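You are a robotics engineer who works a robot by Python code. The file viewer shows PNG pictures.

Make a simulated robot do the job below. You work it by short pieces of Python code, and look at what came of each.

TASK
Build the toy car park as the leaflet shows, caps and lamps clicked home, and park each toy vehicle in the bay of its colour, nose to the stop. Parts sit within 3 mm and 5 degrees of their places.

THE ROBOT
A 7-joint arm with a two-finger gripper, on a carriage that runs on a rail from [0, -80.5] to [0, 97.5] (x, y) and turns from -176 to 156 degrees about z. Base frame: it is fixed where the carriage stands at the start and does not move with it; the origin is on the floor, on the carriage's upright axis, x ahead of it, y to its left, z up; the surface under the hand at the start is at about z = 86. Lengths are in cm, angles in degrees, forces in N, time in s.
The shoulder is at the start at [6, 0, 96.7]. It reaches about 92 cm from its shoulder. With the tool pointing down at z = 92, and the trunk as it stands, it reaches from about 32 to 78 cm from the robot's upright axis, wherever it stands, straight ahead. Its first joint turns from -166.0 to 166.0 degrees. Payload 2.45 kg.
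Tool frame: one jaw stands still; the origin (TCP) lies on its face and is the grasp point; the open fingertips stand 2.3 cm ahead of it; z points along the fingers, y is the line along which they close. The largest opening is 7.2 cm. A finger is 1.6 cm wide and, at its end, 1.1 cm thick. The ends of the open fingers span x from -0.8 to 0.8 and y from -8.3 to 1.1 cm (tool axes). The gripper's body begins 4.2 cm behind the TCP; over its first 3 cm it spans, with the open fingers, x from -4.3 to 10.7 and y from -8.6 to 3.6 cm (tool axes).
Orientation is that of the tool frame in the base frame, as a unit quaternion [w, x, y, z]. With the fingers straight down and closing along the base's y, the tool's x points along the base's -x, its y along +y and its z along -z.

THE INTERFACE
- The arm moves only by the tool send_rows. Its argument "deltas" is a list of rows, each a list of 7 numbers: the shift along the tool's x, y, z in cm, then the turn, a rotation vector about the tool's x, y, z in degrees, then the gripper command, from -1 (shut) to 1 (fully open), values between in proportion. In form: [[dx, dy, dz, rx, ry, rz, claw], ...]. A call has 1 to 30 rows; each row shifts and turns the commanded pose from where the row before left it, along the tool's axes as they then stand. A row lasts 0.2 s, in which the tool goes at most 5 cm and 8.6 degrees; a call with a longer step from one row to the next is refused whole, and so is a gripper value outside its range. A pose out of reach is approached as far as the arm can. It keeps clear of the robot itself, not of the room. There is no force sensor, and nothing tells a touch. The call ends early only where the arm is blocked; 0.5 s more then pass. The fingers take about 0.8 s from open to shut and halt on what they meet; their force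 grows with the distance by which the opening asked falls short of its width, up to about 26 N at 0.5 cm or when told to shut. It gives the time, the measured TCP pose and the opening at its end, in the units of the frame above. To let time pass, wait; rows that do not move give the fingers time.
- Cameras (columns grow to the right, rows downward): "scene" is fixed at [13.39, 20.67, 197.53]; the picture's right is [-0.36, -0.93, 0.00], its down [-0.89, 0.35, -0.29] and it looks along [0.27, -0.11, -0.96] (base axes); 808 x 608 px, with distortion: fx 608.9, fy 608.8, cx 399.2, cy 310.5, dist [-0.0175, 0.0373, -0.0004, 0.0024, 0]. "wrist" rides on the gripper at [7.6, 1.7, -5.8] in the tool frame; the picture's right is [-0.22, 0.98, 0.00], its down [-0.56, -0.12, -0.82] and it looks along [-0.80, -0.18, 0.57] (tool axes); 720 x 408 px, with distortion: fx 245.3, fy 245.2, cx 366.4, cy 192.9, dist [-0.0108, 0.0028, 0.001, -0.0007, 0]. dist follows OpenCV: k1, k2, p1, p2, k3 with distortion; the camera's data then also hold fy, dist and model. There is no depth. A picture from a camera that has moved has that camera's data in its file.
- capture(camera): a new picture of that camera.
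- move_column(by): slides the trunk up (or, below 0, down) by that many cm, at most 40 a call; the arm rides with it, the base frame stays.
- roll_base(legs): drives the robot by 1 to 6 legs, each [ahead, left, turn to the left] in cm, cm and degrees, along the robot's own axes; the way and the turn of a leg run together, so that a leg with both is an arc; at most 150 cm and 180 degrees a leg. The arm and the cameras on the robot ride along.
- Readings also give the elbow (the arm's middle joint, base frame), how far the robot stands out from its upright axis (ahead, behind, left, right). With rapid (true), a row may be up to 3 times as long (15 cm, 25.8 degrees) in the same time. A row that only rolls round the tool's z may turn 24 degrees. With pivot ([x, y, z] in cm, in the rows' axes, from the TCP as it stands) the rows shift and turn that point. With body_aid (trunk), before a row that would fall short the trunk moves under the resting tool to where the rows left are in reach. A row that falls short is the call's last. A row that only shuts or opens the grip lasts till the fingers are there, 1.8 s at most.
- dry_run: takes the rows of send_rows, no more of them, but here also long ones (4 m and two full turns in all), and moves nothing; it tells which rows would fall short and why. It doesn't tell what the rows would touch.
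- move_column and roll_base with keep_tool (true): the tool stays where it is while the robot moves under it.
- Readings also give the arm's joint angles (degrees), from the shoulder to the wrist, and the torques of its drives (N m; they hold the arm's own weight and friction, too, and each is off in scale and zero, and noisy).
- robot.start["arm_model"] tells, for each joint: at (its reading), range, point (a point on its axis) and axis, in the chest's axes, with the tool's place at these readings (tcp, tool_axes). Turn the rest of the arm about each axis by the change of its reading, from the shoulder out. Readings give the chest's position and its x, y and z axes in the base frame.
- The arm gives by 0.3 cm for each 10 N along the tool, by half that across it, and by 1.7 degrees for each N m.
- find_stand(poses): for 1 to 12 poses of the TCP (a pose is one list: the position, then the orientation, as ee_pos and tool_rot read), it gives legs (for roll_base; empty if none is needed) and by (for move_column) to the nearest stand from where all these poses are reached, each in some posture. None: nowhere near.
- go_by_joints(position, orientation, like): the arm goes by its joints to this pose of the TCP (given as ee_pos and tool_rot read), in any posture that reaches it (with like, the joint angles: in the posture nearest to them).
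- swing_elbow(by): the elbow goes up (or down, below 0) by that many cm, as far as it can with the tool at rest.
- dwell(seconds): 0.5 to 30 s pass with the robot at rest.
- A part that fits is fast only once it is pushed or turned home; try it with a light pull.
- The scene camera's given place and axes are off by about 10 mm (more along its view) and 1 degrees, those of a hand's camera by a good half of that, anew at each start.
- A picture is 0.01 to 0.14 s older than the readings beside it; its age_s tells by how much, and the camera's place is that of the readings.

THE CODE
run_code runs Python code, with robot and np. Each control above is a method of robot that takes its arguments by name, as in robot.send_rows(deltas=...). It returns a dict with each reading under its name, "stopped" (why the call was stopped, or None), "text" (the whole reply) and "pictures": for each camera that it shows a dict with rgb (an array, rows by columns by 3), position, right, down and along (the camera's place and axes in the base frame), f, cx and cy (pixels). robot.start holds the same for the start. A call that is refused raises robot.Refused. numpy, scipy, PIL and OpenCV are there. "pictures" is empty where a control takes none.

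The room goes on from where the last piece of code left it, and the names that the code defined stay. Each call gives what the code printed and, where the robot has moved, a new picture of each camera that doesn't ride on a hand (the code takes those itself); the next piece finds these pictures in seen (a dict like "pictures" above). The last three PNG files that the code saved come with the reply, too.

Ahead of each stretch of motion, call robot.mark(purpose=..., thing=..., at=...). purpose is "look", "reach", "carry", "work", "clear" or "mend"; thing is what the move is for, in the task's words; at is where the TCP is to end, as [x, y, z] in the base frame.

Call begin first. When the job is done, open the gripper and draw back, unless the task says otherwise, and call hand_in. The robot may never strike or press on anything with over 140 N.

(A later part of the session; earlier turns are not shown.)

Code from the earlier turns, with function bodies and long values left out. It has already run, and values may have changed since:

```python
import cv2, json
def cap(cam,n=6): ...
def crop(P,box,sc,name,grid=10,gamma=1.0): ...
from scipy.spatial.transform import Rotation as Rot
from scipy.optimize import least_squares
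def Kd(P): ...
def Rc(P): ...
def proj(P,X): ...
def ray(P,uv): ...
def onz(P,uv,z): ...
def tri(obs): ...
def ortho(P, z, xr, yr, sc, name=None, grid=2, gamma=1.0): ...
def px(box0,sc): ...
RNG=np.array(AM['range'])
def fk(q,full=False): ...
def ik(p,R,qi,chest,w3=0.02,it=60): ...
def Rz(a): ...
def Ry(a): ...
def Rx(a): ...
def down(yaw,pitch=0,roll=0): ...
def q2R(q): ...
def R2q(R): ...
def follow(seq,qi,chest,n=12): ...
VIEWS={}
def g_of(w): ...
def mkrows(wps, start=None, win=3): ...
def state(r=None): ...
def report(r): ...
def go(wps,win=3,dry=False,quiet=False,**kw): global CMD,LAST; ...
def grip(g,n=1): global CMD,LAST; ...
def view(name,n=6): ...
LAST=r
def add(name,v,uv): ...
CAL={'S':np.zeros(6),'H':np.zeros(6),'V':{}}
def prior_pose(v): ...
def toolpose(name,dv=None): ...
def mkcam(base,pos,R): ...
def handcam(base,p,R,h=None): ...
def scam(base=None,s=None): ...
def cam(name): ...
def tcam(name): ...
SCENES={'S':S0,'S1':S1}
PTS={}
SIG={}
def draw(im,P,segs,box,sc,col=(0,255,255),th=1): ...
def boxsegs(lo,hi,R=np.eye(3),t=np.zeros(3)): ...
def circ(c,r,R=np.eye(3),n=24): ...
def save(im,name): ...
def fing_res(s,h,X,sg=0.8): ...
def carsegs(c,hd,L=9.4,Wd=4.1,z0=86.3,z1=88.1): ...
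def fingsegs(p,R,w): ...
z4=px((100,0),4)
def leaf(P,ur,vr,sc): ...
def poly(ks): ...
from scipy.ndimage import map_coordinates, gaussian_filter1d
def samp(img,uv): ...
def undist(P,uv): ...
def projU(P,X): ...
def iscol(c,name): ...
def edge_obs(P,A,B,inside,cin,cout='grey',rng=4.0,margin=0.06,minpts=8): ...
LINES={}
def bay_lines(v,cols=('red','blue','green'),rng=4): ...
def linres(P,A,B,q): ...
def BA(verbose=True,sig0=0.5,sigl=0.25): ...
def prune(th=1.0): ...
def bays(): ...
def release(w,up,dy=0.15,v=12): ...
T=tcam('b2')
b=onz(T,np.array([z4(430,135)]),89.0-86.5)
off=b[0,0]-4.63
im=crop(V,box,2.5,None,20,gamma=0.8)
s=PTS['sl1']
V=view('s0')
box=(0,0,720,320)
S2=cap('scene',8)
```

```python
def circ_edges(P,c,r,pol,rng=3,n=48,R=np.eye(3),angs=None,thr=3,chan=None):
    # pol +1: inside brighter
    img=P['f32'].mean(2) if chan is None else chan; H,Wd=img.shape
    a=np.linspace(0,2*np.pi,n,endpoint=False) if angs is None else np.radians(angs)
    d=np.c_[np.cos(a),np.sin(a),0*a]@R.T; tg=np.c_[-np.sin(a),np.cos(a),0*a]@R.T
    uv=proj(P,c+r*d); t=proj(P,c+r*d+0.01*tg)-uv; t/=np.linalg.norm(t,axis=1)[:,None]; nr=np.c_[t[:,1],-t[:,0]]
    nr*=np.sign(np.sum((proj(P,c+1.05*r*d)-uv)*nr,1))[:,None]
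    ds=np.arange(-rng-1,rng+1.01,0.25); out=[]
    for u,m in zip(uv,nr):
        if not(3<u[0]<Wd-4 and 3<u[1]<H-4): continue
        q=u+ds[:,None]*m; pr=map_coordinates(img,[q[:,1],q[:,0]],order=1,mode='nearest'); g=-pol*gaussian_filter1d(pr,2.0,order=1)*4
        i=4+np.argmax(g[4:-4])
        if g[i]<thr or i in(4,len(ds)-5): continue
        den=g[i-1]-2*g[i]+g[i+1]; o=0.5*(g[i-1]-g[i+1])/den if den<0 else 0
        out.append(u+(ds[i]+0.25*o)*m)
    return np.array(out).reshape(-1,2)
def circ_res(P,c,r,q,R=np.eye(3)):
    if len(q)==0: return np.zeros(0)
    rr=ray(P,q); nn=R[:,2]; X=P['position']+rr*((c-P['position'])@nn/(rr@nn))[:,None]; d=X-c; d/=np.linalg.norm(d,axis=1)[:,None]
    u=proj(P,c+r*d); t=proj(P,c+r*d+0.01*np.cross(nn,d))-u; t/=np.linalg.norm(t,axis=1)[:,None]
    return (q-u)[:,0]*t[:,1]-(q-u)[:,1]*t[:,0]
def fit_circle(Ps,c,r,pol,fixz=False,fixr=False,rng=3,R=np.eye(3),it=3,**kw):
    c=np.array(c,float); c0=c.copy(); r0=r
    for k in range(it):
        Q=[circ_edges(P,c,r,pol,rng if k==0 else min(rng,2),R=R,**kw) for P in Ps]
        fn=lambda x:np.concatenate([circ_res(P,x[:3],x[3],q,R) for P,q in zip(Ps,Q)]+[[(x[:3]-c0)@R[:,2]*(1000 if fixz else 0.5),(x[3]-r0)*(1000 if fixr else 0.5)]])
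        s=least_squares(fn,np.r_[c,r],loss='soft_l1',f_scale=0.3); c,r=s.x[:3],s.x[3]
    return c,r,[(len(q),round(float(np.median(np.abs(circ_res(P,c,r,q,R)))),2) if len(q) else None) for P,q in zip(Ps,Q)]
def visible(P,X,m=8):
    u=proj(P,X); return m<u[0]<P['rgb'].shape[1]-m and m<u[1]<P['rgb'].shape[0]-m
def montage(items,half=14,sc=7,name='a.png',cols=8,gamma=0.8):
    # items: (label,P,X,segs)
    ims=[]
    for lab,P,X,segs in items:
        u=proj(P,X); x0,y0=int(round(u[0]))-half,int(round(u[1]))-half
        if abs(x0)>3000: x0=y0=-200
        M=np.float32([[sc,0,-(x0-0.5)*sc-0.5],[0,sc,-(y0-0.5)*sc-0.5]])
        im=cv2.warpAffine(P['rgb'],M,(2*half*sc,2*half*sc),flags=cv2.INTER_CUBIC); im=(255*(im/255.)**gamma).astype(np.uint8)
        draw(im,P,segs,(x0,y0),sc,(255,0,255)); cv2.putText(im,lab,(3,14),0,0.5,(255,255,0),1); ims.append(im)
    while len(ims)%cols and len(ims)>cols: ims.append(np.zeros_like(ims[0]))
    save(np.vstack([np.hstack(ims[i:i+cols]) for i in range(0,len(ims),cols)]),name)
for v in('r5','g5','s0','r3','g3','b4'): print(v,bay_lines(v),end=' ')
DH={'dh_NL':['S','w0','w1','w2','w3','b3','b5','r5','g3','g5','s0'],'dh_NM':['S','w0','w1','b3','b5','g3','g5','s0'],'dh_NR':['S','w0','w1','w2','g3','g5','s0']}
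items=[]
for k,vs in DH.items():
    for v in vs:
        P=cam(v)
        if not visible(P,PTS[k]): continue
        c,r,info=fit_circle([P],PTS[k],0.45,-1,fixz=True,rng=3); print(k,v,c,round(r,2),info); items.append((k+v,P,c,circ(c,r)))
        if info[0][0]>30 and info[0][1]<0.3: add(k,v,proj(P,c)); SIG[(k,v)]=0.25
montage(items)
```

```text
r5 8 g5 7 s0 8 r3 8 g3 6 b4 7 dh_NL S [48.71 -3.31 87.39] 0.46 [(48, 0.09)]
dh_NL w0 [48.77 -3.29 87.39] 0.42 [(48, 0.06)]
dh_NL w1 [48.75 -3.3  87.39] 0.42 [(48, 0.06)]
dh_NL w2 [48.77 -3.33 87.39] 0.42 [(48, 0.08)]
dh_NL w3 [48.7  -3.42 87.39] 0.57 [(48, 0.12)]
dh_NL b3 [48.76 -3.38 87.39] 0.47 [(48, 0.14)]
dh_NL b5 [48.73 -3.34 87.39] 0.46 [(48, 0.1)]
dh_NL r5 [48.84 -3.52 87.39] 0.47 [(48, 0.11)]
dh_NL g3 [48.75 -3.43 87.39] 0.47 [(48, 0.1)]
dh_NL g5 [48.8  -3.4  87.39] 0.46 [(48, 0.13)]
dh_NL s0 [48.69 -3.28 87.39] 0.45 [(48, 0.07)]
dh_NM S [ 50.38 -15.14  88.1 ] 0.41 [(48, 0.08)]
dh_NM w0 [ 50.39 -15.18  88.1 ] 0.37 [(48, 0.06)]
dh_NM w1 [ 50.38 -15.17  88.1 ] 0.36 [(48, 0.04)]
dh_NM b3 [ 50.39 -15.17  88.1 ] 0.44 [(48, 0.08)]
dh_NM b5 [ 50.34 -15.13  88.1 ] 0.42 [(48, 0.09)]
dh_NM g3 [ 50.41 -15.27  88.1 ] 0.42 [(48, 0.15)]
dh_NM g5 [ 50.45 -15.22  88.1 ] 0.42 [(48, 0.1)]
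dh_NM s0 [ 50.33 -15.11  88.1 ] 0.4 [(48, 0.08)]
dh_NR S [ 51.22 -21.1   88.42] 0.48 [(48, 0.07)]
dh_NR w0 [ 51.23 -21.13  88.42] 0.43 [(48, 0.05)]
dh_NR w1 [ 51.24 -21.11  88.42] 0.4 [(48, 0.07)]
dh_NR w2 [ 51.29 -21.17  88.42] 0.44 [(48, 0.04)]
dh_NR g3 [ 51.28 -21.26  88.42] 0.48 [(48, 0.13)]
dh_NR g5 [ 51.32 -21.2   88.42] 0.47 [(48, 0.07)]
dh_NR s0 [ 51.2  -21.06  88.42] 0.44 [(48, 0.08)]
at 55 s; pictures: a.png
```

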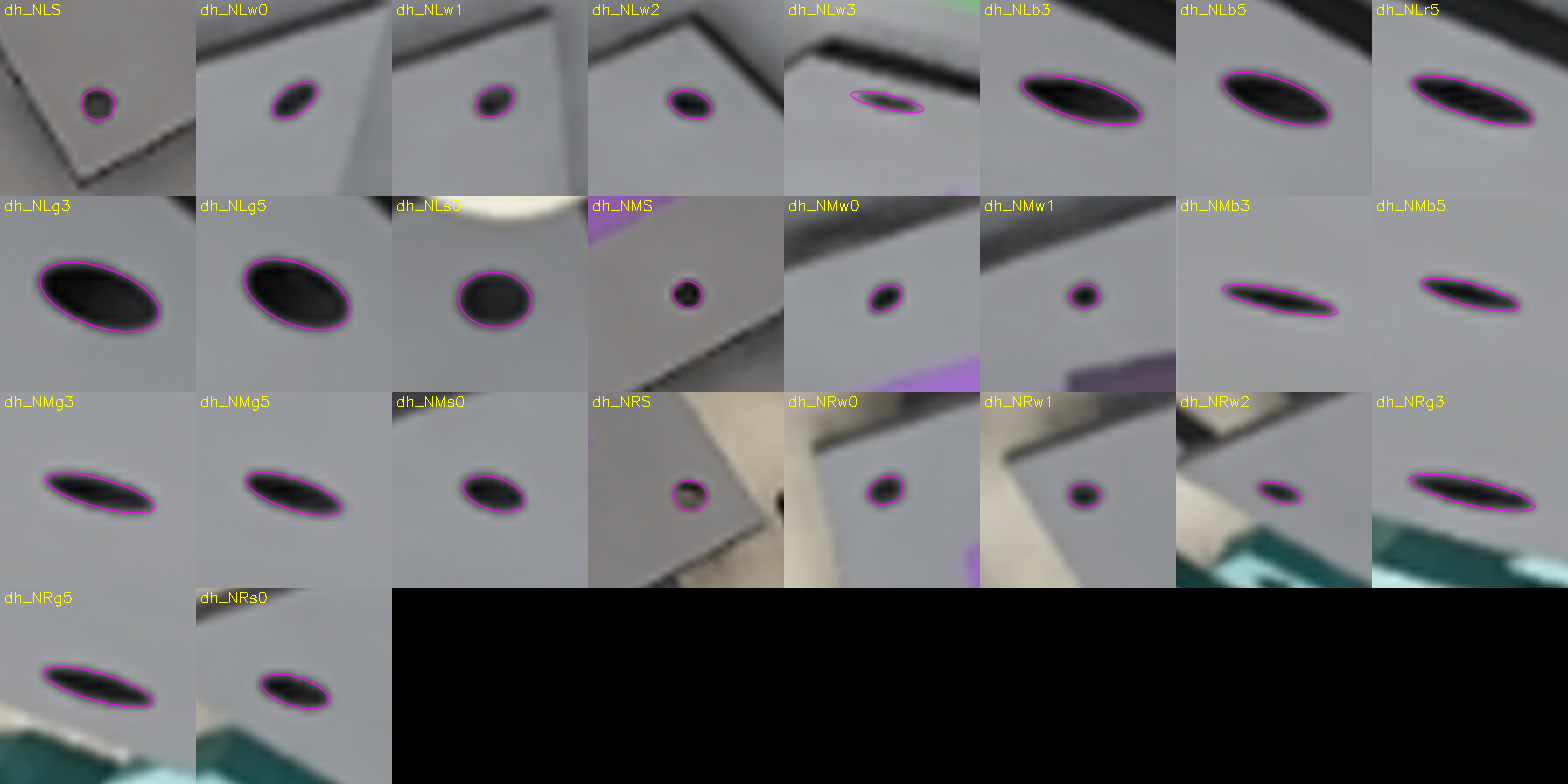

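```python
for k,vs in {'sl1':['S','w0','w1','w2','s0'],'sl2':['S','w0','w1','w2']}.items():
    for v in vs:
        P=cam(v); c,r,info=fit_circle([P],PTS[k],0.45,-1,fixz=True,rng=3); c2,r2,i2=fit_circle([P],c,1.15,1,fixz=True,rng=2); print(k,v,c,round(r,2),info,c2,round(r2,2),i2); add(k,v,proj(P,c)); SIG[(k,v)]=0.25
for k in('dh_FL','dh_FM','dh_FR'):
    for v in('S','w0','w1','w2','s0','b5','g3'):
        P=cam(v)
        if (k,v) in[('dh_FR','w1'),('dh_FL','s0'),('dh_FR','b5'),('dh_FR','g3')]: continue
        c,r,info=fit_circle([P],PTS[k],0.45,-1,fixz=True,fixr=True,rng=2)
        if info[0][0]>40 and np.linalg.norm(proj(P,c)-proj(P,PTS[k]))<2: add(k,v,proj(P,c)); SIG[(k,v)]=0.35
BA(); prune(1.0); BA(False)
PTS['rodtop_FL']=np.array([53.59,28.55,95.5]); PTS['rodtop_NL']=np.array([35.59,28.55,95.5])
items=[]
for k in('rodtop_NR','rodtop_FR','rodtop_FL','rodtop_NL'):
    for v in ['S']+list(VIEWS):
        P=cam(v)
        if visible(P,PTS[k]) and (v=='S' or proj(P,PTS[k])[1]<300): items.append((k[-2:]+v,P,PTS[k],circ(PTS[k],0.25)))
montage(items,cols=8)
for k in('sl1','sl2','dh_NL','dh_NM','dh_NR','dh_FL','dh_FM','dh_FR','rodtop_NR','rodtop_FR','red_FL','green_NR'): print(k,PTS[k])
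```

```text
sl1 S [42.3  -1.27 92.85] 0.43 [(48, 0.06)] [42.28 -1.25 92.85] 1.0 [(48, 0.1)]
sl1 w0 [42.34 -1.21 92.85] 0.41 [(48, 0.05)] [42.32 -1.24 92.85] 1.01 [(48, 0.11)]
sl1 w1 [42.35 -1.22 92.85] 0.41 [(48, 0.05)] [42.31 -1.23 92.85] 1.01 [(48, 0.09)]
sl1 w2 [42.34 -1.27 92.85] 0.41 [(48, 0.04)] [42.31 -1.24 92.85] 1.02 [(48, 0.1)]
sl1 s0 [42.28 -1.22 92.85] 0.44 [(48, 0.05)] [42.26 -1.22 92.85] 0.99 [(48, 0.14)]
sl2 S [ 37.85 -22.43  92.05] 0.42 [(48, 0.05)] [ 37.85 -22.42  92.05] 0.99 [(48, 0.11)]
sl2 w0 [ 37.87 -22.4   92.05] 0.41 [(48, 0.07)] [ 37.85 -22.4   92.05] 1.0 [(48, 0.09)]
sl2 w1 [ 37.88 -22.4   92.05] 0.41 [(48, 0.05)] [ 37.86 -22.4   92.05] 0.99 [(48, 0.09)]
sl2 w2 [ 37.89 -22.49  92.05] 0.4 [(48, 0.06)] [ 37.87 -22.41  92.05] 1.02 [(48, 0.19)]
S pts 49 rms 0.23 [] lines 12 rms 0.15 [] 
w0 pts 38 rms 0.27 [] lines 9 rms 0.15 [] [ 0.02  0.06 -0.02 -0.   -0.04 -0.01]
w1 pts 31 rms 0.42 [] lines 11 rms 0.11 [] [-0.01 -0.03  0.05  0.01 -0.04 -0.04]
w2 pts 26 rms 0.24 [] lines 12 rms 0.10 [] [ 0.03 -0.04  0.01  0.01 -0.02 -0.07]
w3 pts 12 rms 0.54 [] lines 10 rms 0.21 [] [-0.04 -0.02  0.   -0.08  0.06  0.03]
b3 pts 2 rms 0.03 [] lines 6 rms 0.04 [] [ 0.01 -0.02  0.    0.    0.02  0.06]
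b5 pts 4 rms 0.09 [] lines 7 rms 0.08 [] [-0.04  0.02 -0.02 -0.    0.    0.03]
r5 pts 1 rms 0.01 [] lines 8 rms 0.11 [] [-0.03  0.06 -0.01  0.01  0.03 -0.01]
g3 pts 5 rms 0.08 [] lines 6 rms 0.12 [] [ 0.04  0.05 -0.01 -0.01 -0.04 -0.09]
g5 pts 3 rms 0.10 [] lines 7 rms 0.68 [('blue_NL-blue_FL', array([-1.9, -1.6]))] [-0.02  0.06  0.01 -0.01 -0.03 -0.11]
s0 pts 6 rms 0.05 [] lines 8 rms 0.14 [] [ 0.04 -0.04  0.03 -0.02 -0.01 -0.05]
r0 pts 5 rms 1.25 [] lines 8 rms 0.11 [] [ 0.08 -0.06  0.02 -0.08 -0.    0.09]
r3  lines 8 rms 0.15 [] [-0.    0.02 -0.02  0.08  0.05  0.01]
b4  lines 7 rms 0.10 [] [-0.08 -0.07 -0.04 -0.06  0.01  0.03]
S [ 0.05  0.46 -0.   -0.8   0.22  0.12] [0.3  0.25 0.17 0.12 0.16 0.07]
H [ 0.   -0.47  0.31 -0.19 -0.42 -0.34] [0.02 0.02 0.03 0.04 0.06 0.06]
drop ('g5', 'blue_NL', 'blue_FL') [-1.93 -1.6 ]
S [ 0.05  0.46 -0.   -0.8   0.22  0.12] [0.3  0.25 0.17 0.12 0.16 0.07]
H [ 0.   -0.47  0.31 -0.19 -0.42 -0.34] [0.02 0.02 0.03 0.04 0.06 0.06]
sl1 [42.31 -1.25 92.91]
sl2 [ 37.83 -22.39  92.11]
dh_NL [48.71 -3.32 87.45]
dh_NM [ 50.36 -15.18  88.12]
dh_NR [ 51.2  -21.12  88.45]
dh_FL [77.41  0.64 87.22]
dh_FM [78.81 -9.23 87.79]
dh_FR [ 79.88 -17.12  88.22]
rodtop_NR [35.58 -0.53 95.59]
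rodtop_FR [53.59 -0.52 95.49]
red_FL [51.96 25.82 86.72]
green_NR [40.77  2.18 86.72]
at 55 s; pictures: a.png
```

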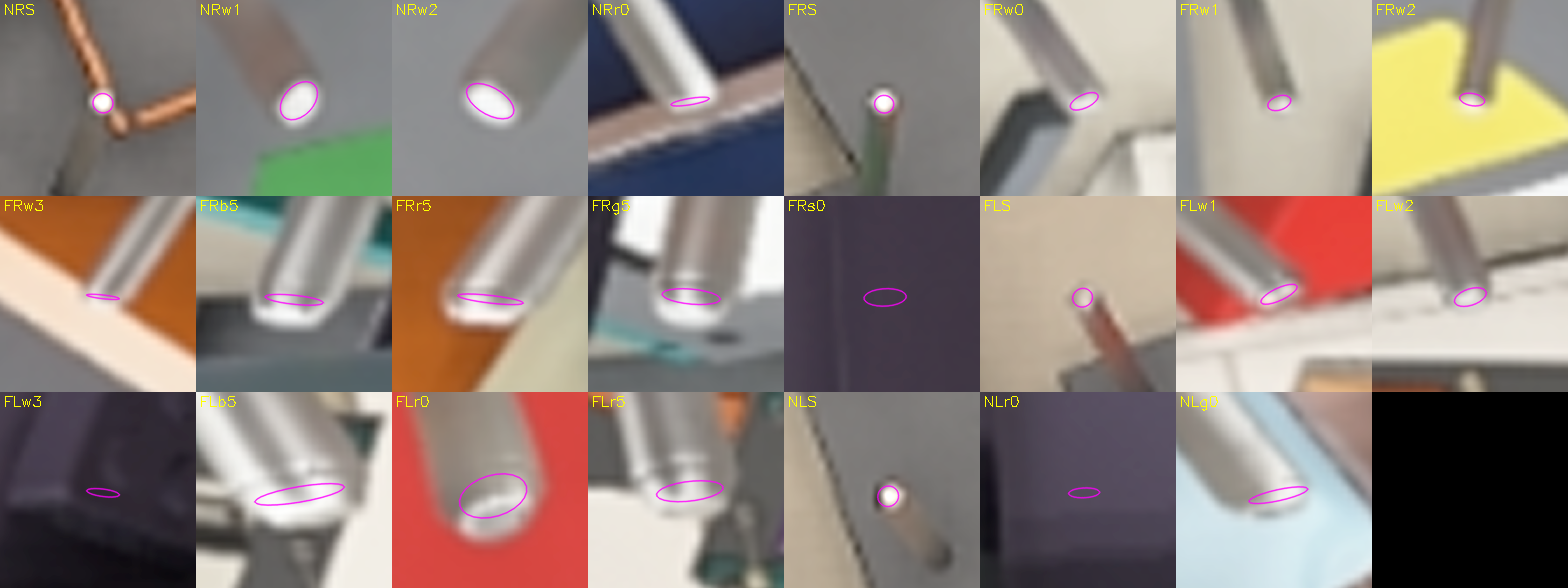

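```python
def cyl_sil(P,c,r,z,side,ax=np.array([0,0,1.])):
    C=np.array([c[0],c[1],0])+np.outer(z,ax); d=P['position']-C; d-=np.outer(d@ax,ax); L=np.linalg.norm(d,axis=1)[:,None]; d/=L; n=np.cross(ax,d)
    return C+r*(d*(r/L)+side*n*np.sqrt(1-(r/L)**2))
def cyl_edges(P,c,r,z0,z1,rng=2.5,n=25,thr=6,ax=np.array([0,0,1.]),sides=(-1,1)):
    out=[];img=P['f32'];H,Wd=img.shape[:2]; z=np.linspace(z0,z1,n)
    for side in sides:
        X=cyl_sil(P,c,r,z,side,ax); uv=proj(P,X); t=proj(P,X+0.01*ax)-uv; t/=np.linalg.norm(t,axis=1)[:,None]+1e-12; nr=np.c_[t[:,1],-t[:,0]]
        ds=np.arange(-rng-1,rng+1.01,0.25)
        for u,m in zip(uv,nr):
            if not(4<u[0]<Wd-5 and 4<u[1]<H-5): continue
            pr=samp(img,u+ds[:,None]*m); g=np.linalg.norm(gaussian_filter1d(pr,2.0,axis=0,order=1),axis=1)*4; i=4+np.argmax(g[4:-4])
            if g[i]<thr or i in(4,len(ds)-5): continue
            den=g[i-1]-2*g[i]+g[i+1]; o=0.5*(g[i-1]-g[i+1])/den if den<0 else 0
            out.append([*(u+(ds[i]+.25*o)*m),side])
    return np.array(out).reshape(-1,3)
def cyl_res(P,c,r,q,ax=np.array([0,0,1.])):
    if len(q)==0: return np.zeros(0)
    rr=ray(P,q[:,:2]); n=np.cross(rr,ax); n/=np.linalg.norm(n,axis=1)[:,None]; C=np.array([c[0],c[1],0])
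    dist=n@(P['position']-C); hv=(P['position']-C); hv=hv-ax*(hv@ax); sinel=np.linalg.norm(np.cross(rr,ax),axis=1)
    return (dist-q[:,2]*r)*P['f']/(np.linalg.norm(hv)/sinel)
def fit_cyl(Ps,c,r,z0,z1,fixr=False,rng=2.5,**kw):
    c=np.array(c[:2],float); r0=r; c0=c.copy()
    for k in range(3):
        Q=[cyl_edges(P,c,r,z0,z1,rng if k==0 else 1.5,**kw) for P in Ps]
        s=least_squares(lambda x:np.concatenate([cyl_res(P,x[:2],x[2],q) for P,q in zip(Ps,Q)]+[[(x[2]-r0)*(1000 if fixr else 1)],(x[:2]-c0)*0.5]),np.r_[c,r],loss='cauchy',f_scale=0.3); c,r=s.x[:2],s.x[2]
    return c,r,[(len(q),round(float(np.median(cyl_res(P,c,r,q))),2),round(float(np.median(np.abs(cyl_res(P,c,r,q)))),2)) if len(q) else None for P,q in zip(Ps,Q)]
ROD={}
for k,vs in {'NR':['S','w1','w2','r0'],'FR':['S','w0','w1','w2','w3','b3','b5','r3','r5','g5'],'FL':['S','w1','w2','b3','b5','r0','r3','r5'],'NL':['S','w3','g0']}.items():
    c,r,info=fit_cyl([cam(v) for v in vs],PTS['rodtop_'+k],0.35,87.5,95); print(k,c,round(r,3),info); ROD[k]=c
print(np.linalg.norm(PTS['dh_NL']-PTS['dh_NR']),np.linalg.norm(PTS['dh_FL']-PTS['dh_FR']),np.linalg.norm(PTS['dh_NL']-PTS['dh_FL']),np.linalg.norm(PTS['dh_NR']-PTS['dh_FR']))
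c,r,info=fit_cyl([cam(v) for v in('s0','g3','g5','w2','w1')],PTS['sl1'],1.0,87.5,92); print(c,r,info)
```

```text
NR [35.6  -0.52] 0.403 [(44, 0.05, 0.13), (38, -0.04, 0.09), (45, -0.0, 0.07), (49, -0.04, 0.09)]
FR [53.59 -0.49] 0.387 [(46, 0.08, 0.17), (50, -0.0, 0.04), (47, -0.01, 0.08), (48, 0.12, 0.13), (40, -0.01, 0.14), (38, 0.05, 0.08), (47, 0.05, 0.1), (42, -0.01, 0.1), (42, -0.05, 0.08), (49, -0.09, 0.13)]
FL [53.51 28.52] 0.393 [(48, 0.08, 0.11), (46, 0.08, 0.1), (49, -0.02, 0.08), (49, -0.01, 0.07), (48, -0.03, 0.06), (47, -0.03, 0.11), (47, 0.01, 0.14), (47, 0.06, 0.14)]
NL [35.55 28.64] 0.39 [(34, 0.63, 0.65), (30, -0.02, 0.02), (45, 0.07, 0.08)]
18.003821798672384 17.953556570086015 28.974588175730208 28.958659037202082
[42.31 -1.26] 1.0019173259757006 [(50, 0.02, 0.09), (47, 0.1, 0.1), (48, -0.07, 0.07), (41, -0.1, 0.11), (50, -0.0, 0.06)]
at 55 s; pictures: none, as the robot has not moved
```

```python
ROD['NL']=np.array([35.53,28.5])
def trk(v):
    p,R=toolpose(v); c=VIEWS[v]['cmd']; return p-c[:3],np.degrees(Rot.from_matrix(R@down(*c[3:6]).T).as_rotvec())
for v in CAL['V']: print(v,VIEWS[v]['cmd'][:4],*trk(v),'read',VIEWS[v]['tcp']-VIEWS[v]['cmd'][:3])
```

```text
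w0 [ 29.75 -27.04 117.62   0.  ] [ 0.07  0.04 -0.03] [-0.   -0.06 -0.08] read [0. 0. 0.]
w1 [ 29.82 -12.   117.52   0.  ] [-0.03  0.02  0.03] [ 0.01 -0.05 -0.07] read [0. 0. 0.]
w2 [ 35.  17. 109.  -3.] [ 0.02 -0.05 -0.09] [-0.19 -0.11  0.03] read [ 0.05 -0.02 -0.13]
w3 [39.  55.2 99.  -7. ] [0.   0.02 0.03] [-0.02 -0.16  0.06] read [0.   0.03 0.03]
b3 [45.97 16.   91.6   0.  ] [-0.06  0.05 -0.02] [0.03 0.   0.06] read [-0.08  0.09 -0.05]
b5 [46.05 16.2  94.    0.  ] [-0.11  0.    0.04] [-0.01 -0.24  0.01] read [-0.08  0.03  0.06]
r0 [  55.36   33.2    99.   -164.1 ] [0.04 0.   0.03] [-0.06  0.07  0.04] read [0.02 0.04 0.02]
b4 [46.05 15.98 89.6   0.  ] [0.03 0.06 0.14] [-0.06 -0.12  0.03] read [0.11 0.1  0.18]
r3 [46.97 24.62 92.    0.  ] [-0.03  0.01  0.02] [ 0.12 -0.04 -0.26] read [-0.06  0.05  0.  ]
r5 [47.   24.75 94.48  0.  ] [-0.    0.02 -0.03] [ 0.   -0.02 -0.25] read [-0.05  0.04  0.04]
g3 [47.19  7.62 92.    0.  ] [-0.06 -0.01 -0.04] [-0.02  0.16  0.  ] read [-0.2  -0.06 -0.03]
g5 [47.17  7.75 94.47  0.  ] [-0.11  0.05  0.01] [-0.06  0.05  0.05] read [-0.15  0.01 -0.01]
s0 [42.29  0.11 98.5   0.  ] [-0.04 -0.04 -0.01] [ 0.03 -0.05  0.07] read [-0.18  0.03 -0.08]
at 55 s; pictures: none, as the robot has not moved
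```

```python
r=go([([42.34,-0.1,96.5],8),([42.34,-0.1,92.3,0,0,0,g_of(3.0)],8)]); V=view('s1')
r=grip(-1); V=view('s2'); box=(240,40,460,300); im=crop(V,box,4,None,20,gamma=0.8)
def cylsegs(P,c,r,z0,z1): return [tuple(cyl_sil(P,c,r,np.array([z0,z1]),s)) for s in(-1,1)]+circ([c[0],c[1],z0],r)+circ([c[0],c[1],z1],r)
draw(im,tcam('s2'),cylsegs(tcam('s2'),(0,-0.95),1.0,-0.6,5.6),box,4); save(im,'a.png')
```

```text
t 56.3 pos [42.31 -0.09 92.21] err [-0.03  0.01 -0.09] roterr [0.11 0.   0.11] w 3.07 stopped None 
  q [30.9, 19.0, 9.7, 124.1, -16.3, 43.4, -29.0] tau [-0.97, -14.78, -0.24, -5.95, -0.17, -0.08, 0.05]
t 57.0 pos [42.3  -0.09 92.23] err [-0.04  0.01 -0.07] roterr [0.11 0.   0.11] w 1.87 stopped None 
  q [30.9, 19.0, 9.7, 124.1, -16.3, 43.4, -29.0] tau [-0.63, -14.12, 0.07, -5.85, -0.14, -0.07, -0.02]
at 57 s; pictures: scene, a.png
```

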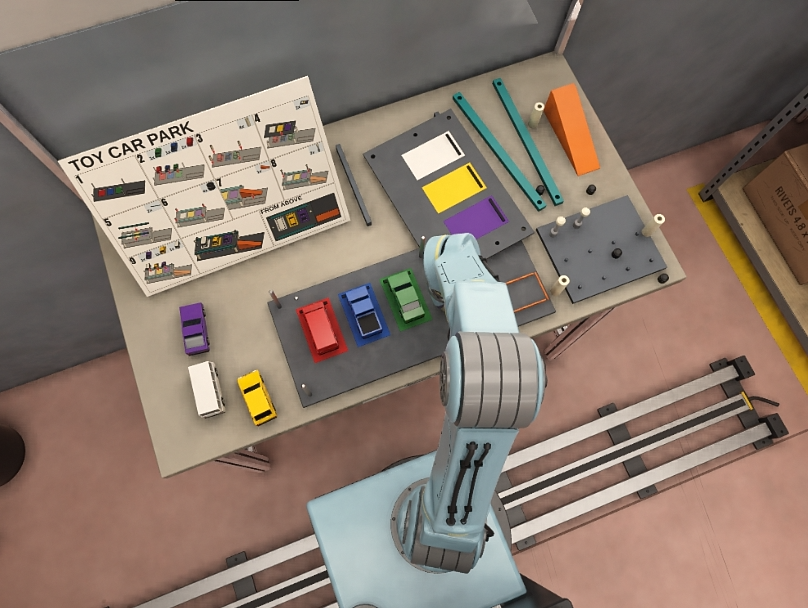

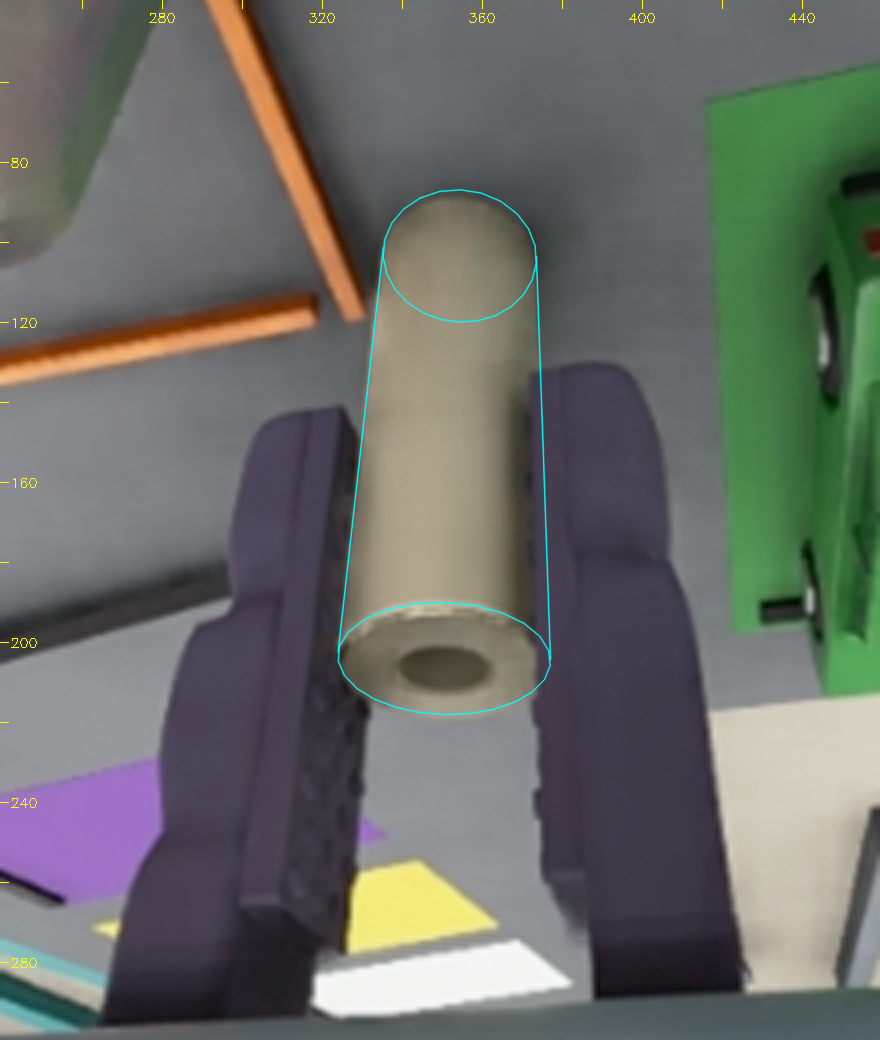

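```python
def inhand_sleeve(v,ztop,L=6.2):
    T=tcam(v); c,r,i=fit_circle([T],[0,-0.95,ztop],0.44,-1,fixz=True,rng=4)
    cb,rb,ib=fit_circle([T],[c[0],c[1],ztop+L],1.0,1,fixz=True,fixr=True,rng=3,angs=np.linspace(-60,85,30),thr=2)
    cc,rc,ic=fit_cyl([T],c,1.0,2.6,ztop+L-0.3,fixr=True)
    print('top',c,round(r,3),i,'bottom',cb,ib,'side',cc,ic); return c,cb
def localize(v,rods=(),circles=(),cols=('red','blue','green'),show=True,rodz=(87.5,95)):
    CAL['V'].pop(v,None)
    for it in range(2):
        bay_lines(v,cols,rng=4 if it==0 else 2.5); P=cam(v)
        L=[(PTS[a],PTS[b],q,n) for (vv,a,b),(q,n) in LINES.items() if vv==v]
        Q=[(ROD[k],cyl_edges(P,ROD[k],0.39,*rodz,rng=3 if it==0 else 1.5)) for k in rods]
        Cq=[(c,r,circ_edges(P,c,r,pol,3 if it==0 else 1.5)) for c,r,pol in circles]
        def fn(d):
            P=handcam(VIEWS[v],*toolpose(v,d))
            return np.concatenate([linres(P,a,b,q)/(0.2*max(1,np.sqrt(30/n))) for a,b,q,n in L]+[cyl_res(P,c,0.39,q)/0.8 for c,q in Q]+[circ_res(P,c,r,q)/0.8 for c,r,q in Cq]+[d/np.array([.06,.06,.06,.1,.1,.1])])
        s=least_squares(fn,CAL['V'].get(v,np.zeros(6)),loss='cauchy',f_scale=2); CAL['V'][v]=s.x
    sd=np.sqrt(np.diag(np.linalg.inv(s.jac.T@s.jac)))
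    if show: print(v,'lines',len(L),'rods',[len(q) for c,q in Q],'circ',[len(q) for c,r,q in Cq],'dv',s.x,'sd',sd.round(3),'track',*trk(v),'rms',np.sqrt(np.mean(s.fun**2)).round(2))
    return toolpose(v)
p,R=localize('s2',cols=('green','blue'),circles=[]); ztop=p[2]-92.91; inhand_sleeve('s2',ztop)
robot.mark(purpose='carry',thing='sleeve',at=[35.6,0.43,92.3])
r=go([([42.34,-0.1,100],14),([41,0,103.6],14),([35.62,0.43,103.6],14),([35.62,0.43,101.7],6)])
V=view('s3'); p,R=localize('s3',rods=['NR','FR'],rodz=(87.5,93)); ct,cb=inhand_sleeve('s3',ztop)
print('bottom at',p+R@cb,'top',p+R@ct,'rod',ROD['NR'])
box=(200,0,520,300); im=crop(V,box,4,None,20,gamma=0.8); P=cam('s3'); draw(im,P,cylsegs(P,ROD['NR'],0.39,86.72,95.6)+bays(),box,4); draw(im,tcam('s3'),circ(cb,1.0)+circ(ct,0.44),box,4,(255,0,255)); save(im,'a.png')
```

```text
s2 lines 6 rods [] circ [] dv [-0.03 -0.03  0.06 -0.   -0.07 -0.02] sd [0.01 0.01 0.02 0.08 0.08 0.05] track [-0.07 -0.01 -0.05] [ 0.08 -0.05  0.04] rms 0.54
top [-0.03 -0.95 -0.66] 0.431 [(48, 0.17)] bottom [-0.08 -1.    5.54] [(30, 0.16)] side [-0.05 -0.99] [(42, -0.0, 0.08)]
t 59.4 pos [ 35.46   0.34 101.62] err [-0.16 -0.09 -0.08] roterr [0.11 0.   0.11] w 1.87 stopped None 
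  q [34.5, 2.0, 8.3, 126.7, -16.4, 60.0, -42.3] tau [-0.79, -9.11, -0.35, -7.31, -0.16, -0.2, 0.04]
s3 lines 11 rods [37, 0] circ [] dv [ 0.04  0.07 -0.04  0.   -0.03 -0.04] sd [0.03 0.02 0.03 0.06 0.07 0.05] track [-0.09  0.01 -0.03] [0.12 0.01 0.05] rms 0.41
top [-0.05 -0.95 -0.66] 0.453 [(48, 0.21)] bottom [-0.04 -0.98  5.54] [(30, 0.06)] side [-0.03 -0.98] [(41, 0.02, 0.12)]
bottom at [35.57 -0.53 96.12] top [ 35.58  -0.52 102.32] rod [35.6  -0.52]
at 59 s; pictures: scene, a.png
```

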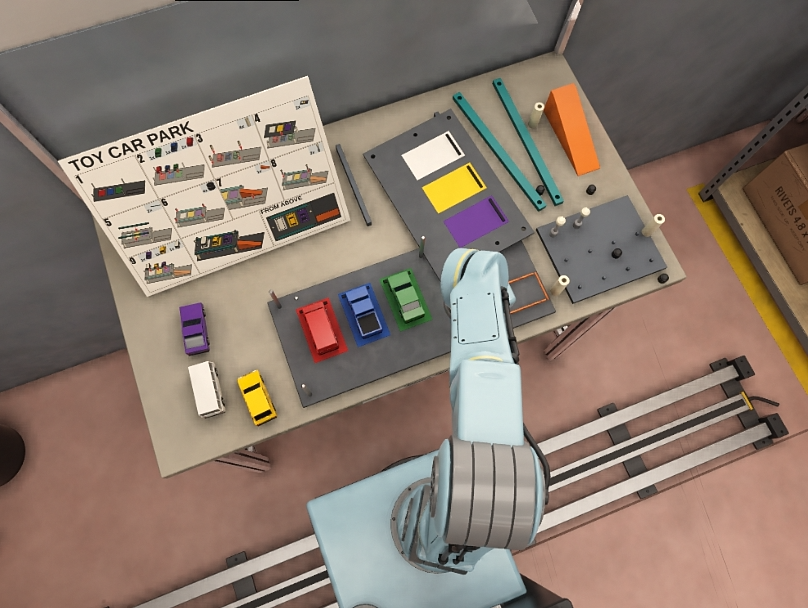

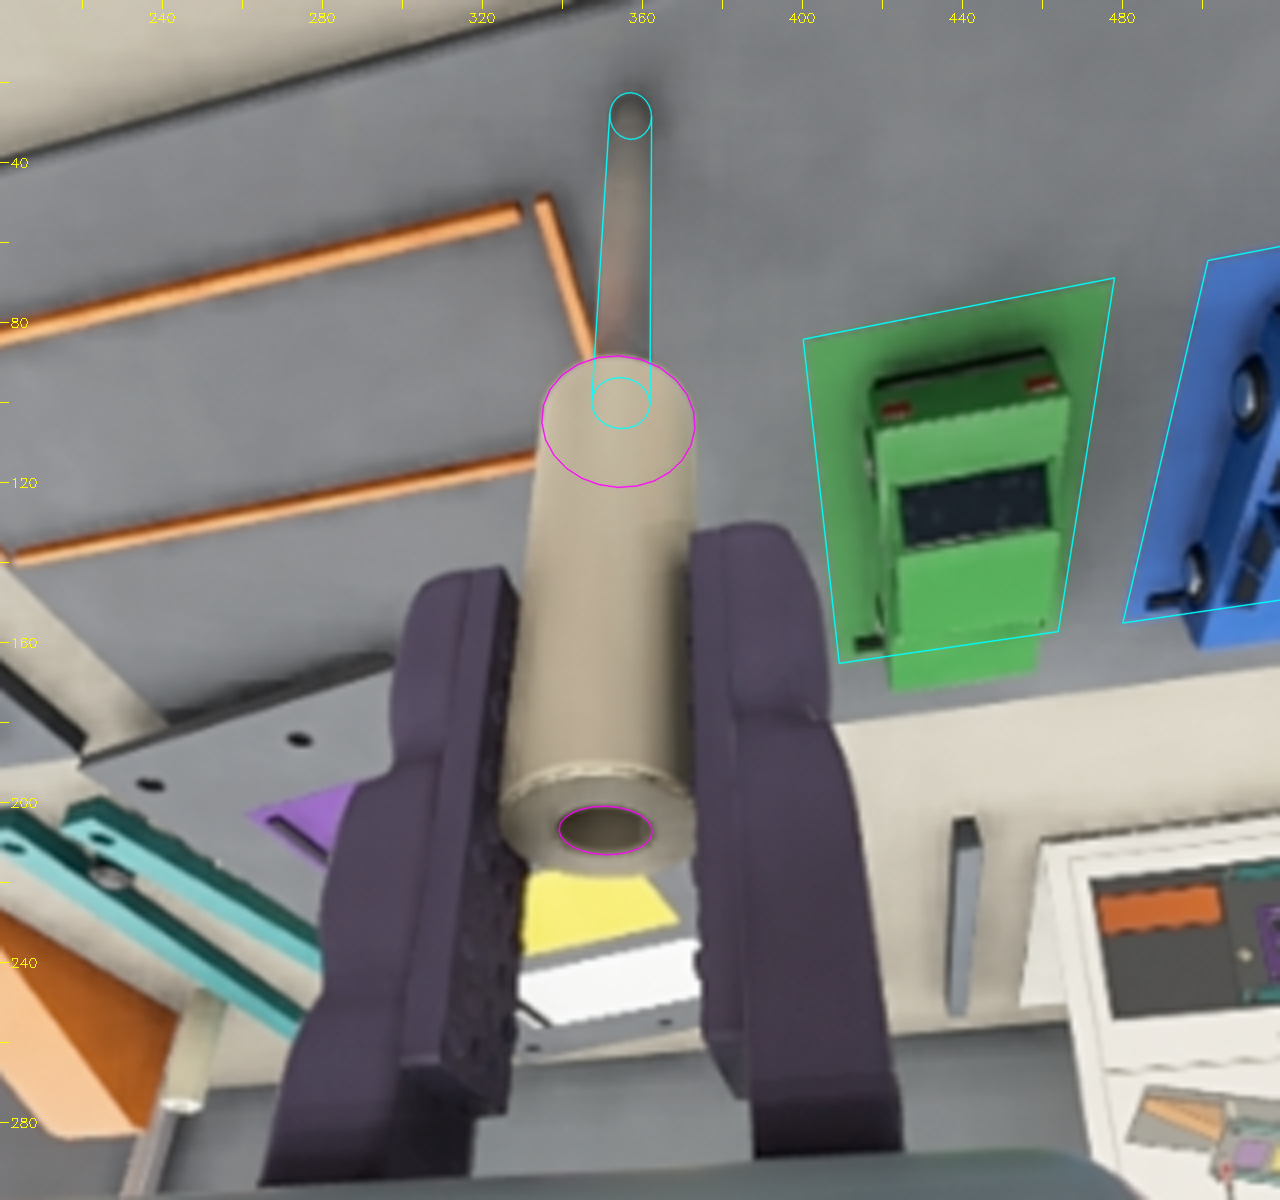

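```python
r=go([([35.63,0.43,100.0],2.5)])
V=view('s4',3); ct,cb=inhand_sleeve('s4',ztop)
```

```text
t 60.9 pos [35.45  0.55 99.99] err [-0.18  0.12 -0.01] roterr [0.11 0.   0.11] w 1.87 stopped None 
  q [34.3, 3.5, 8.2, 128.5, -15.5, 56.2, -40.8] tau [-0.83, -9.29, -0.52, -7.05, -0.18, -0.2, 0.02]
top [-0.04 -0.95 -0.66] 0.444 [(48, 0.22)] bottom [-0.04 -0.98  5.54] [(30, 0.09)] side [-0.05 -0.99] [(42, -0.02, 0.17)]
at 61 s; pictures: scene
```

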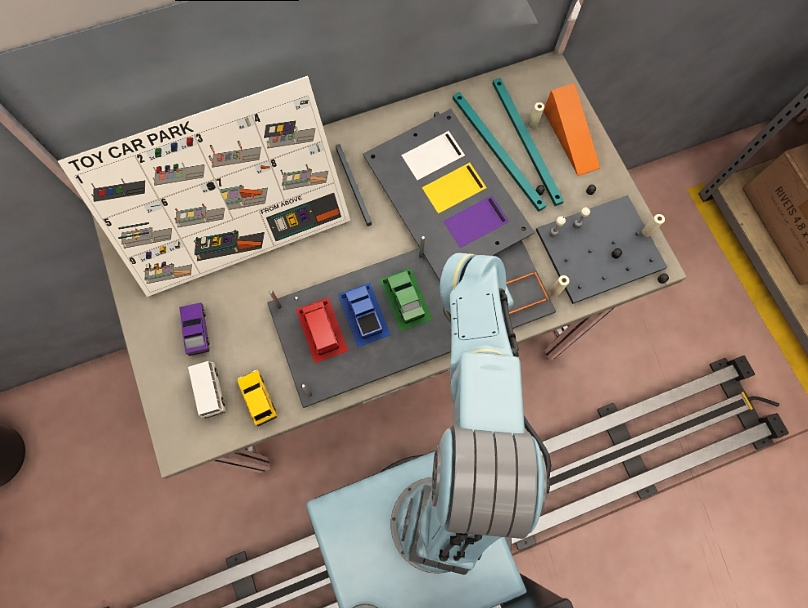

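```python
r=go([([35.63,0.43,93.0],7),([35.63,0.43,92.27],3)])
V=view('s5',3); crop(V,(200,0,520,300),3,'a.png',20,gamma=0.8)
qn=np.array(LAST['joint angles'])
def follow(seq,qi,chest,n=15,w3=0.02):
    q=np.array(qi,float); out=[]
    for a,b in zip(seq[:-1],seq[1:]):
        worst=0
        for s in np.linspace(0,1,n)[1:]:
            v=np.array(a)*(1-s)+np.array(b)*s
            q,e=ik(v[:3],down(*v[3:]),q,chest,it=15,w3=w3); worst=max(worst,np.max(np.maximum(q-RNG[:,1],RNG[:,0]-q)))
        out.append((b,q.round(0),round(e,2),round(worst),(fk(q,True)[2][3]+chest).round(0)))
    return out
for by in (-10,-20,-35,-50,10):
    ch=np.array([0,by,96.8]); print('base y',by)
    seq=[[35.6,0.4+by-15,92.3,0,0,0],[53.6,0.4,102,0,0,0],[46,-21.5,100,100,0,60],[48.5,-21.5,88,100,0,65],[51,-13,91,100,0,83],[40,-13,99,110,0,90],[44.6,0.5,98,180,0,90],[44.6,0.5,93,180,0,90],[44.6,-8,93,180,0,90]]
    for o in follow(seq,qn,ch): print('  ',*o)
```

```text
t 63.0 pos [35.56  0.51 92.36] err [-0.07  0.08  0.09] roterr [0.11 0.   0.11] w 1.87 stopped None 
  q [33.1, 12.1, 7.5, 135.2, -12.5, 38.1, -33.4] tau [-1.18, -11.7, -0.47, -5.5, -0.22, 0.05, 0.05]
base y -10
   [53.6, 0.4, 102, 0, 0, 0] [ -5.  22.  10.  98. -24.  71.  -3.] 0.0 0 [ 25.  -8. 133.]
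   [46, -21.5, 100, 100, 0, 60] [  43.    9.   14.  144. -247.   46.  102.] 0.0 83 [ 14. -16. 136.]
   [48.5, -21.5, 88, 100, 0, 65] [  34.   35.    6.  146. -238.   74.   66.] 0.0 81 [ 28. -24. 128.]
   [51, -13, 91, 100, 0, 83] [  21.   40.   10.  149. -236.  107.   47.] 0.0 74 [ 33. -20. 126.]
   [40, -13, 99, 110, 0, 90] [  32.   26.    4.  164. -268.  118.   42.] 0.0 104 [ 24. -21. 132.]
   [44.6, 0.5, 98, 180, 0, 90] [  19.   35.   10.  128. -316.  107.   74.] 0.0 152 [ 31. -18. 128.]
   [44.6, 0.5, 93, 180, 0, 90] [  16.   42.    6.  128. -316.  107.   66.] 0.0 152 [ 35. -18. 124.]
   [44.6, -8, 93, 180, 0, 90] [  25.   43.    3.  123. -330.  114.   65.] 0.0 166 [ 34. -23. 124.]
base y -20
   [53.6, 0.4, 102, 0, 0, 0] [-15.  26.  11.  91. -26.  74.   7.] 0.0 0 [ 26. -14. 132.]
   [46, -21.5, 100, 100, 0, 60] [   9.    6.   -1.  149. -220.   43.   93.] 0.0 56 [ 14. -21. 137.]
   [48.5, -21.5, 88, 100, 0, 65] [   9.   34.   -1.  151. -223.   83.   65.] 0.0 59 [ 32. -24. 128.]
   [51, -13, 91, 100, 0, 83] [  -5.   39.    4.  149. -218.  112.   51.] 0.0 58 [ 35. -17. 126.]
   [40, -13, 99, 110, 0, 90] [  -3.   27.   -0.  168. -246.  132.   37.] 0.0 82 [ 28. -19. 131.]
   [44.6, 0.5, 98, 180, 0, 90] [  -1.   34.    3.  130. -301.  106.   72.] 0.0 137 [ 32. -19. 128.]
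   [44.6, 0.5, 93, 180, 0, 90] [  -2.   42.    2.  129. -301.  107.   65.] 0.0 137 [ 36. -19. 124.]
   [44.6, -8, 93, 180, 0, 90] [  10.   42.    1.  129. -315.  111.   63.] 0.0 151 [ 36. -25. 124.]
base y -35
   [53.6, 0.4, 102, 0, 0, 0] [-30.  37.  11.  72. -32.  85.  17.] 0.0 0 [ 29. -20. 127.]
   [46, -21.5, 100, 100, 0, 60] [ -24.    8.   -1.  146. -170.   41.   69.] 0.0 6 [ 14. -31. 137.]
   [48.5, -21.5, 88, 100, 0, 65] [ -23.   34.   -1.  148. -191.   80.   69.] 0.0 27 [ 30. -25. 128.]
   [51, -13, 91, 100, 0, 83] [ -35.   40.   -1.  139. -185.   99.   60.] 0.0 27 [ 30. -18. 126.]
   [40, -13, 99, 110, 0, 90] [ -44.   26.   -1.  157. -194.  114.   54.] 0.0 30 [ 21. -20. 132.]
   [44.6, 0.5, 98, 180, 0, 90] [ -25.   37.   -2.  123. -277.   99.   79.] 0.0 113 [ 31. -23. 127.]
   [44.6, 0.5, 93, 180, 0, 90] [ -24.   44.    0.  122. -278.  101.   71.] 0.0 114 [ 34. -22. 124.]
   [44.6, -8, 93, 180, 0, 90] [ -13.   42.   -0.  128. -291.  107.   66.] 0.0 127 [ 35. -28. 124.]
base y -50
   [53.6, 0.4, 102, 0, 0, 0] [-46.  62.   6.  22. -46. 119.   7.] 0.0 0 [ 32. -23. 113.]
   [46, -21.5, 100, 100, 0, 60] [ -50.   17.   -4.  132. -134.   42.   49.] 0.0 0 [ 16. -38. 135.]
   [48.5, -21.5, 88, 100, 0, 65] [ -46.   37.   -2.  133. -161.   66.   67.] 0.0 0 [ 25. -30. 127.]
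   [51, -13, 91, 100, 0, 83] [ -55.   44.   -4.  120. -160.   82.   58.] 0.0 0 [ 24. -25. 123.]
   [40, -13, 99, 110, 0, 90] [ -64.   31.   -3.  136. -167.   95.   54.] 0.0 3 [ 17. -29. 130.]
   [44.6, 0.5, 98, 180, 0, 90] [ -40.   43.   -0.  106. -258.   84.   90.] 0.0 94 [ 29. -30. 124.]
   [44.6, 0.5, 93, 180, 0, 90] [ -40.   49.    1.  106. -259.   88.   84.] 0.0 95 [ 31. -29. 121.]
   [44.6, -8, 93, 180, 0, 90] [ -32.   45.    0.  116. -269.   96.   76.] 0.0 105 [ 33. -33. 123.]
base y 10
   [53.6, 0.4, 102, 0, 0, 0] [ 16.  22.   6.  98. -22.  71. -29.] 0.0 0 [ 24.   5. 133.]
   [46, -21.5, 100, 100, 0, 60] [ 108.   58.   85.  120.  -49.   13. -113.] 0.0 0 [ -1. -24. 118.]
   [48.5, -21.5, 88, 100, 0, 65] [  97.   64.   64.  121.  -54.  -11. -106.] 0.0 0 [  5. -27. 113.]
   [51, -13, 91, 100, 0, 83] [ 82.  55.  50. 131. -37. -56. -94.] 0.0 0 [ 14. -24. 118.]
   [40, -13, 99, 110, 0, 90] [ 90.  36.  37. 139. -59. -80. -59.] 0.0 0 [  8. -16. 128.]
   [44.6, 0.5, 98, 180, 0, 90] [  56.   44.   29.  112.  -93. -111.  -21.] 0.0 0 [ 24. -15. 124.]
   [44.6, 0.5, 93, 180, 0, 90] [  46.   48.   14.  112.  -89. -116.  -28.] 0.0 0 [ 29. -13. 121.]
   [44.6, -8, 93, 180, 0, 90] [  50.   51.   10.  100.  -85. -131.  -15.] 0.0 0 [ 28. -16. 119.]
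at 63 s; pictures: scene, a.png
```

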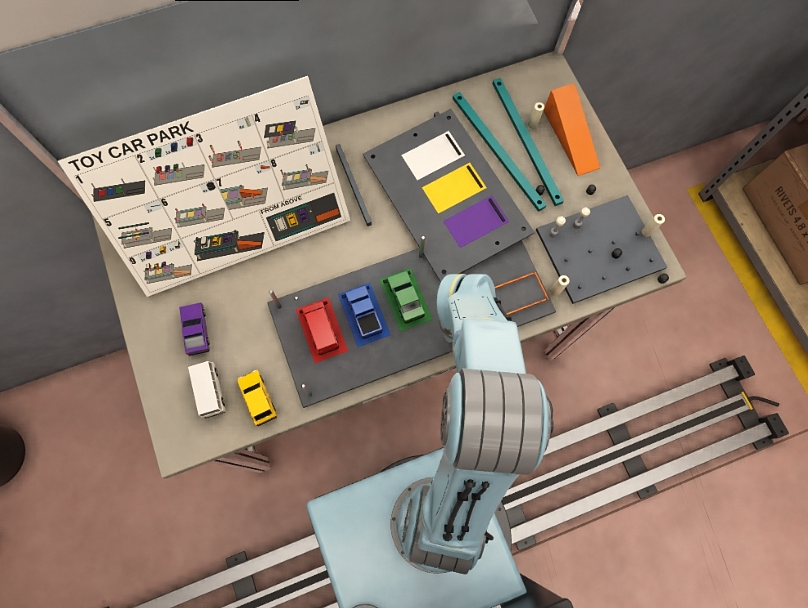

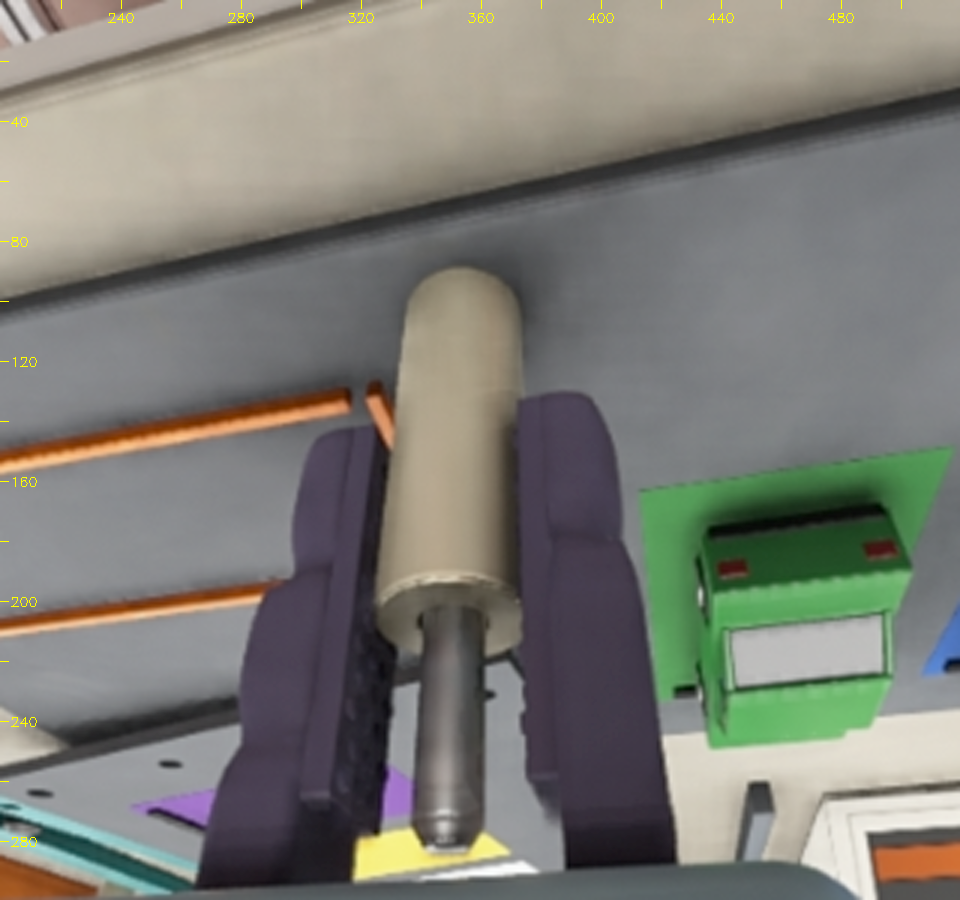

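```python
robot.mark(purpose='clear',thing='sleeve',at=[35.63,0.58,99])
r=go(release(3.0,6.8),win=2)
robot.mark(purpose='reach',thing='deck',at=[48.1,-0.1,89.2])
r=go([([38,0.5,99.5,0,0,0,g_of(2.5)],16),([48.1,-0.1,99,0,0,0,-1],16),([48.1,-0.1,92],12),([48.1,-0.1,89.22],6)])
V=view('n0',3)
robot.mark(purpose='work',thing='deck',at=[48.1,-1.65,89.2])
r=go([([48.1,-1.65,89.22],2.5)])
V=view('n1'); box=(0,0,720,320); im=crop(V,box,2.5,None,20,gamma=0.8); draw(im,cam('n1'),circ([*ROD['FR'],86.72],1.0),box,2.5); save(im,'a.png')
crop(VIEWS['n0'],box,2.5,'b.png',20,gamma=0.8)
```

```text
t 65.3 pos [35.5   0.53 99.08] err [-0.13 -0.05  0.01] roterr [0.11 0.   0.11] w 2.97 stopped None 
  q [33.5, 4.2, 7.6, 129.5, -15.0, 54.0, -39.9] tau [-0.43, -10.07, -0.59, -7.04, -0.22, -0.04, -0.01]
t 68.1 pos [48.05 -0.33 89.19] err [-0.05 -0.23 -0.03] roterr [ 0.   -0.11 -0.23] w 0.0 stopped None 
  q [27.5, 27.7, 9.6, 115.6, -18.6, 43.2, -24.0] tau [-1.04, -16.9, 0.1, -5.85, -0.15, -0.14, 0.02]
t 69.5 pos [47.91 -1.68 89.29] err [-0.19 -0.03  0.07] roterr [ 0.   -0.11 -0.23] w 0.0 stopped None 
  q [29.2, 28.2, 9.6, 114.6, -18.7, 43.8, -26.1] tau [-0.45, -17.58, 0.14, -5.89, -0.14, -0.25, -0.01]
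at 70 s; pictures: scene, a.png, b.png
```

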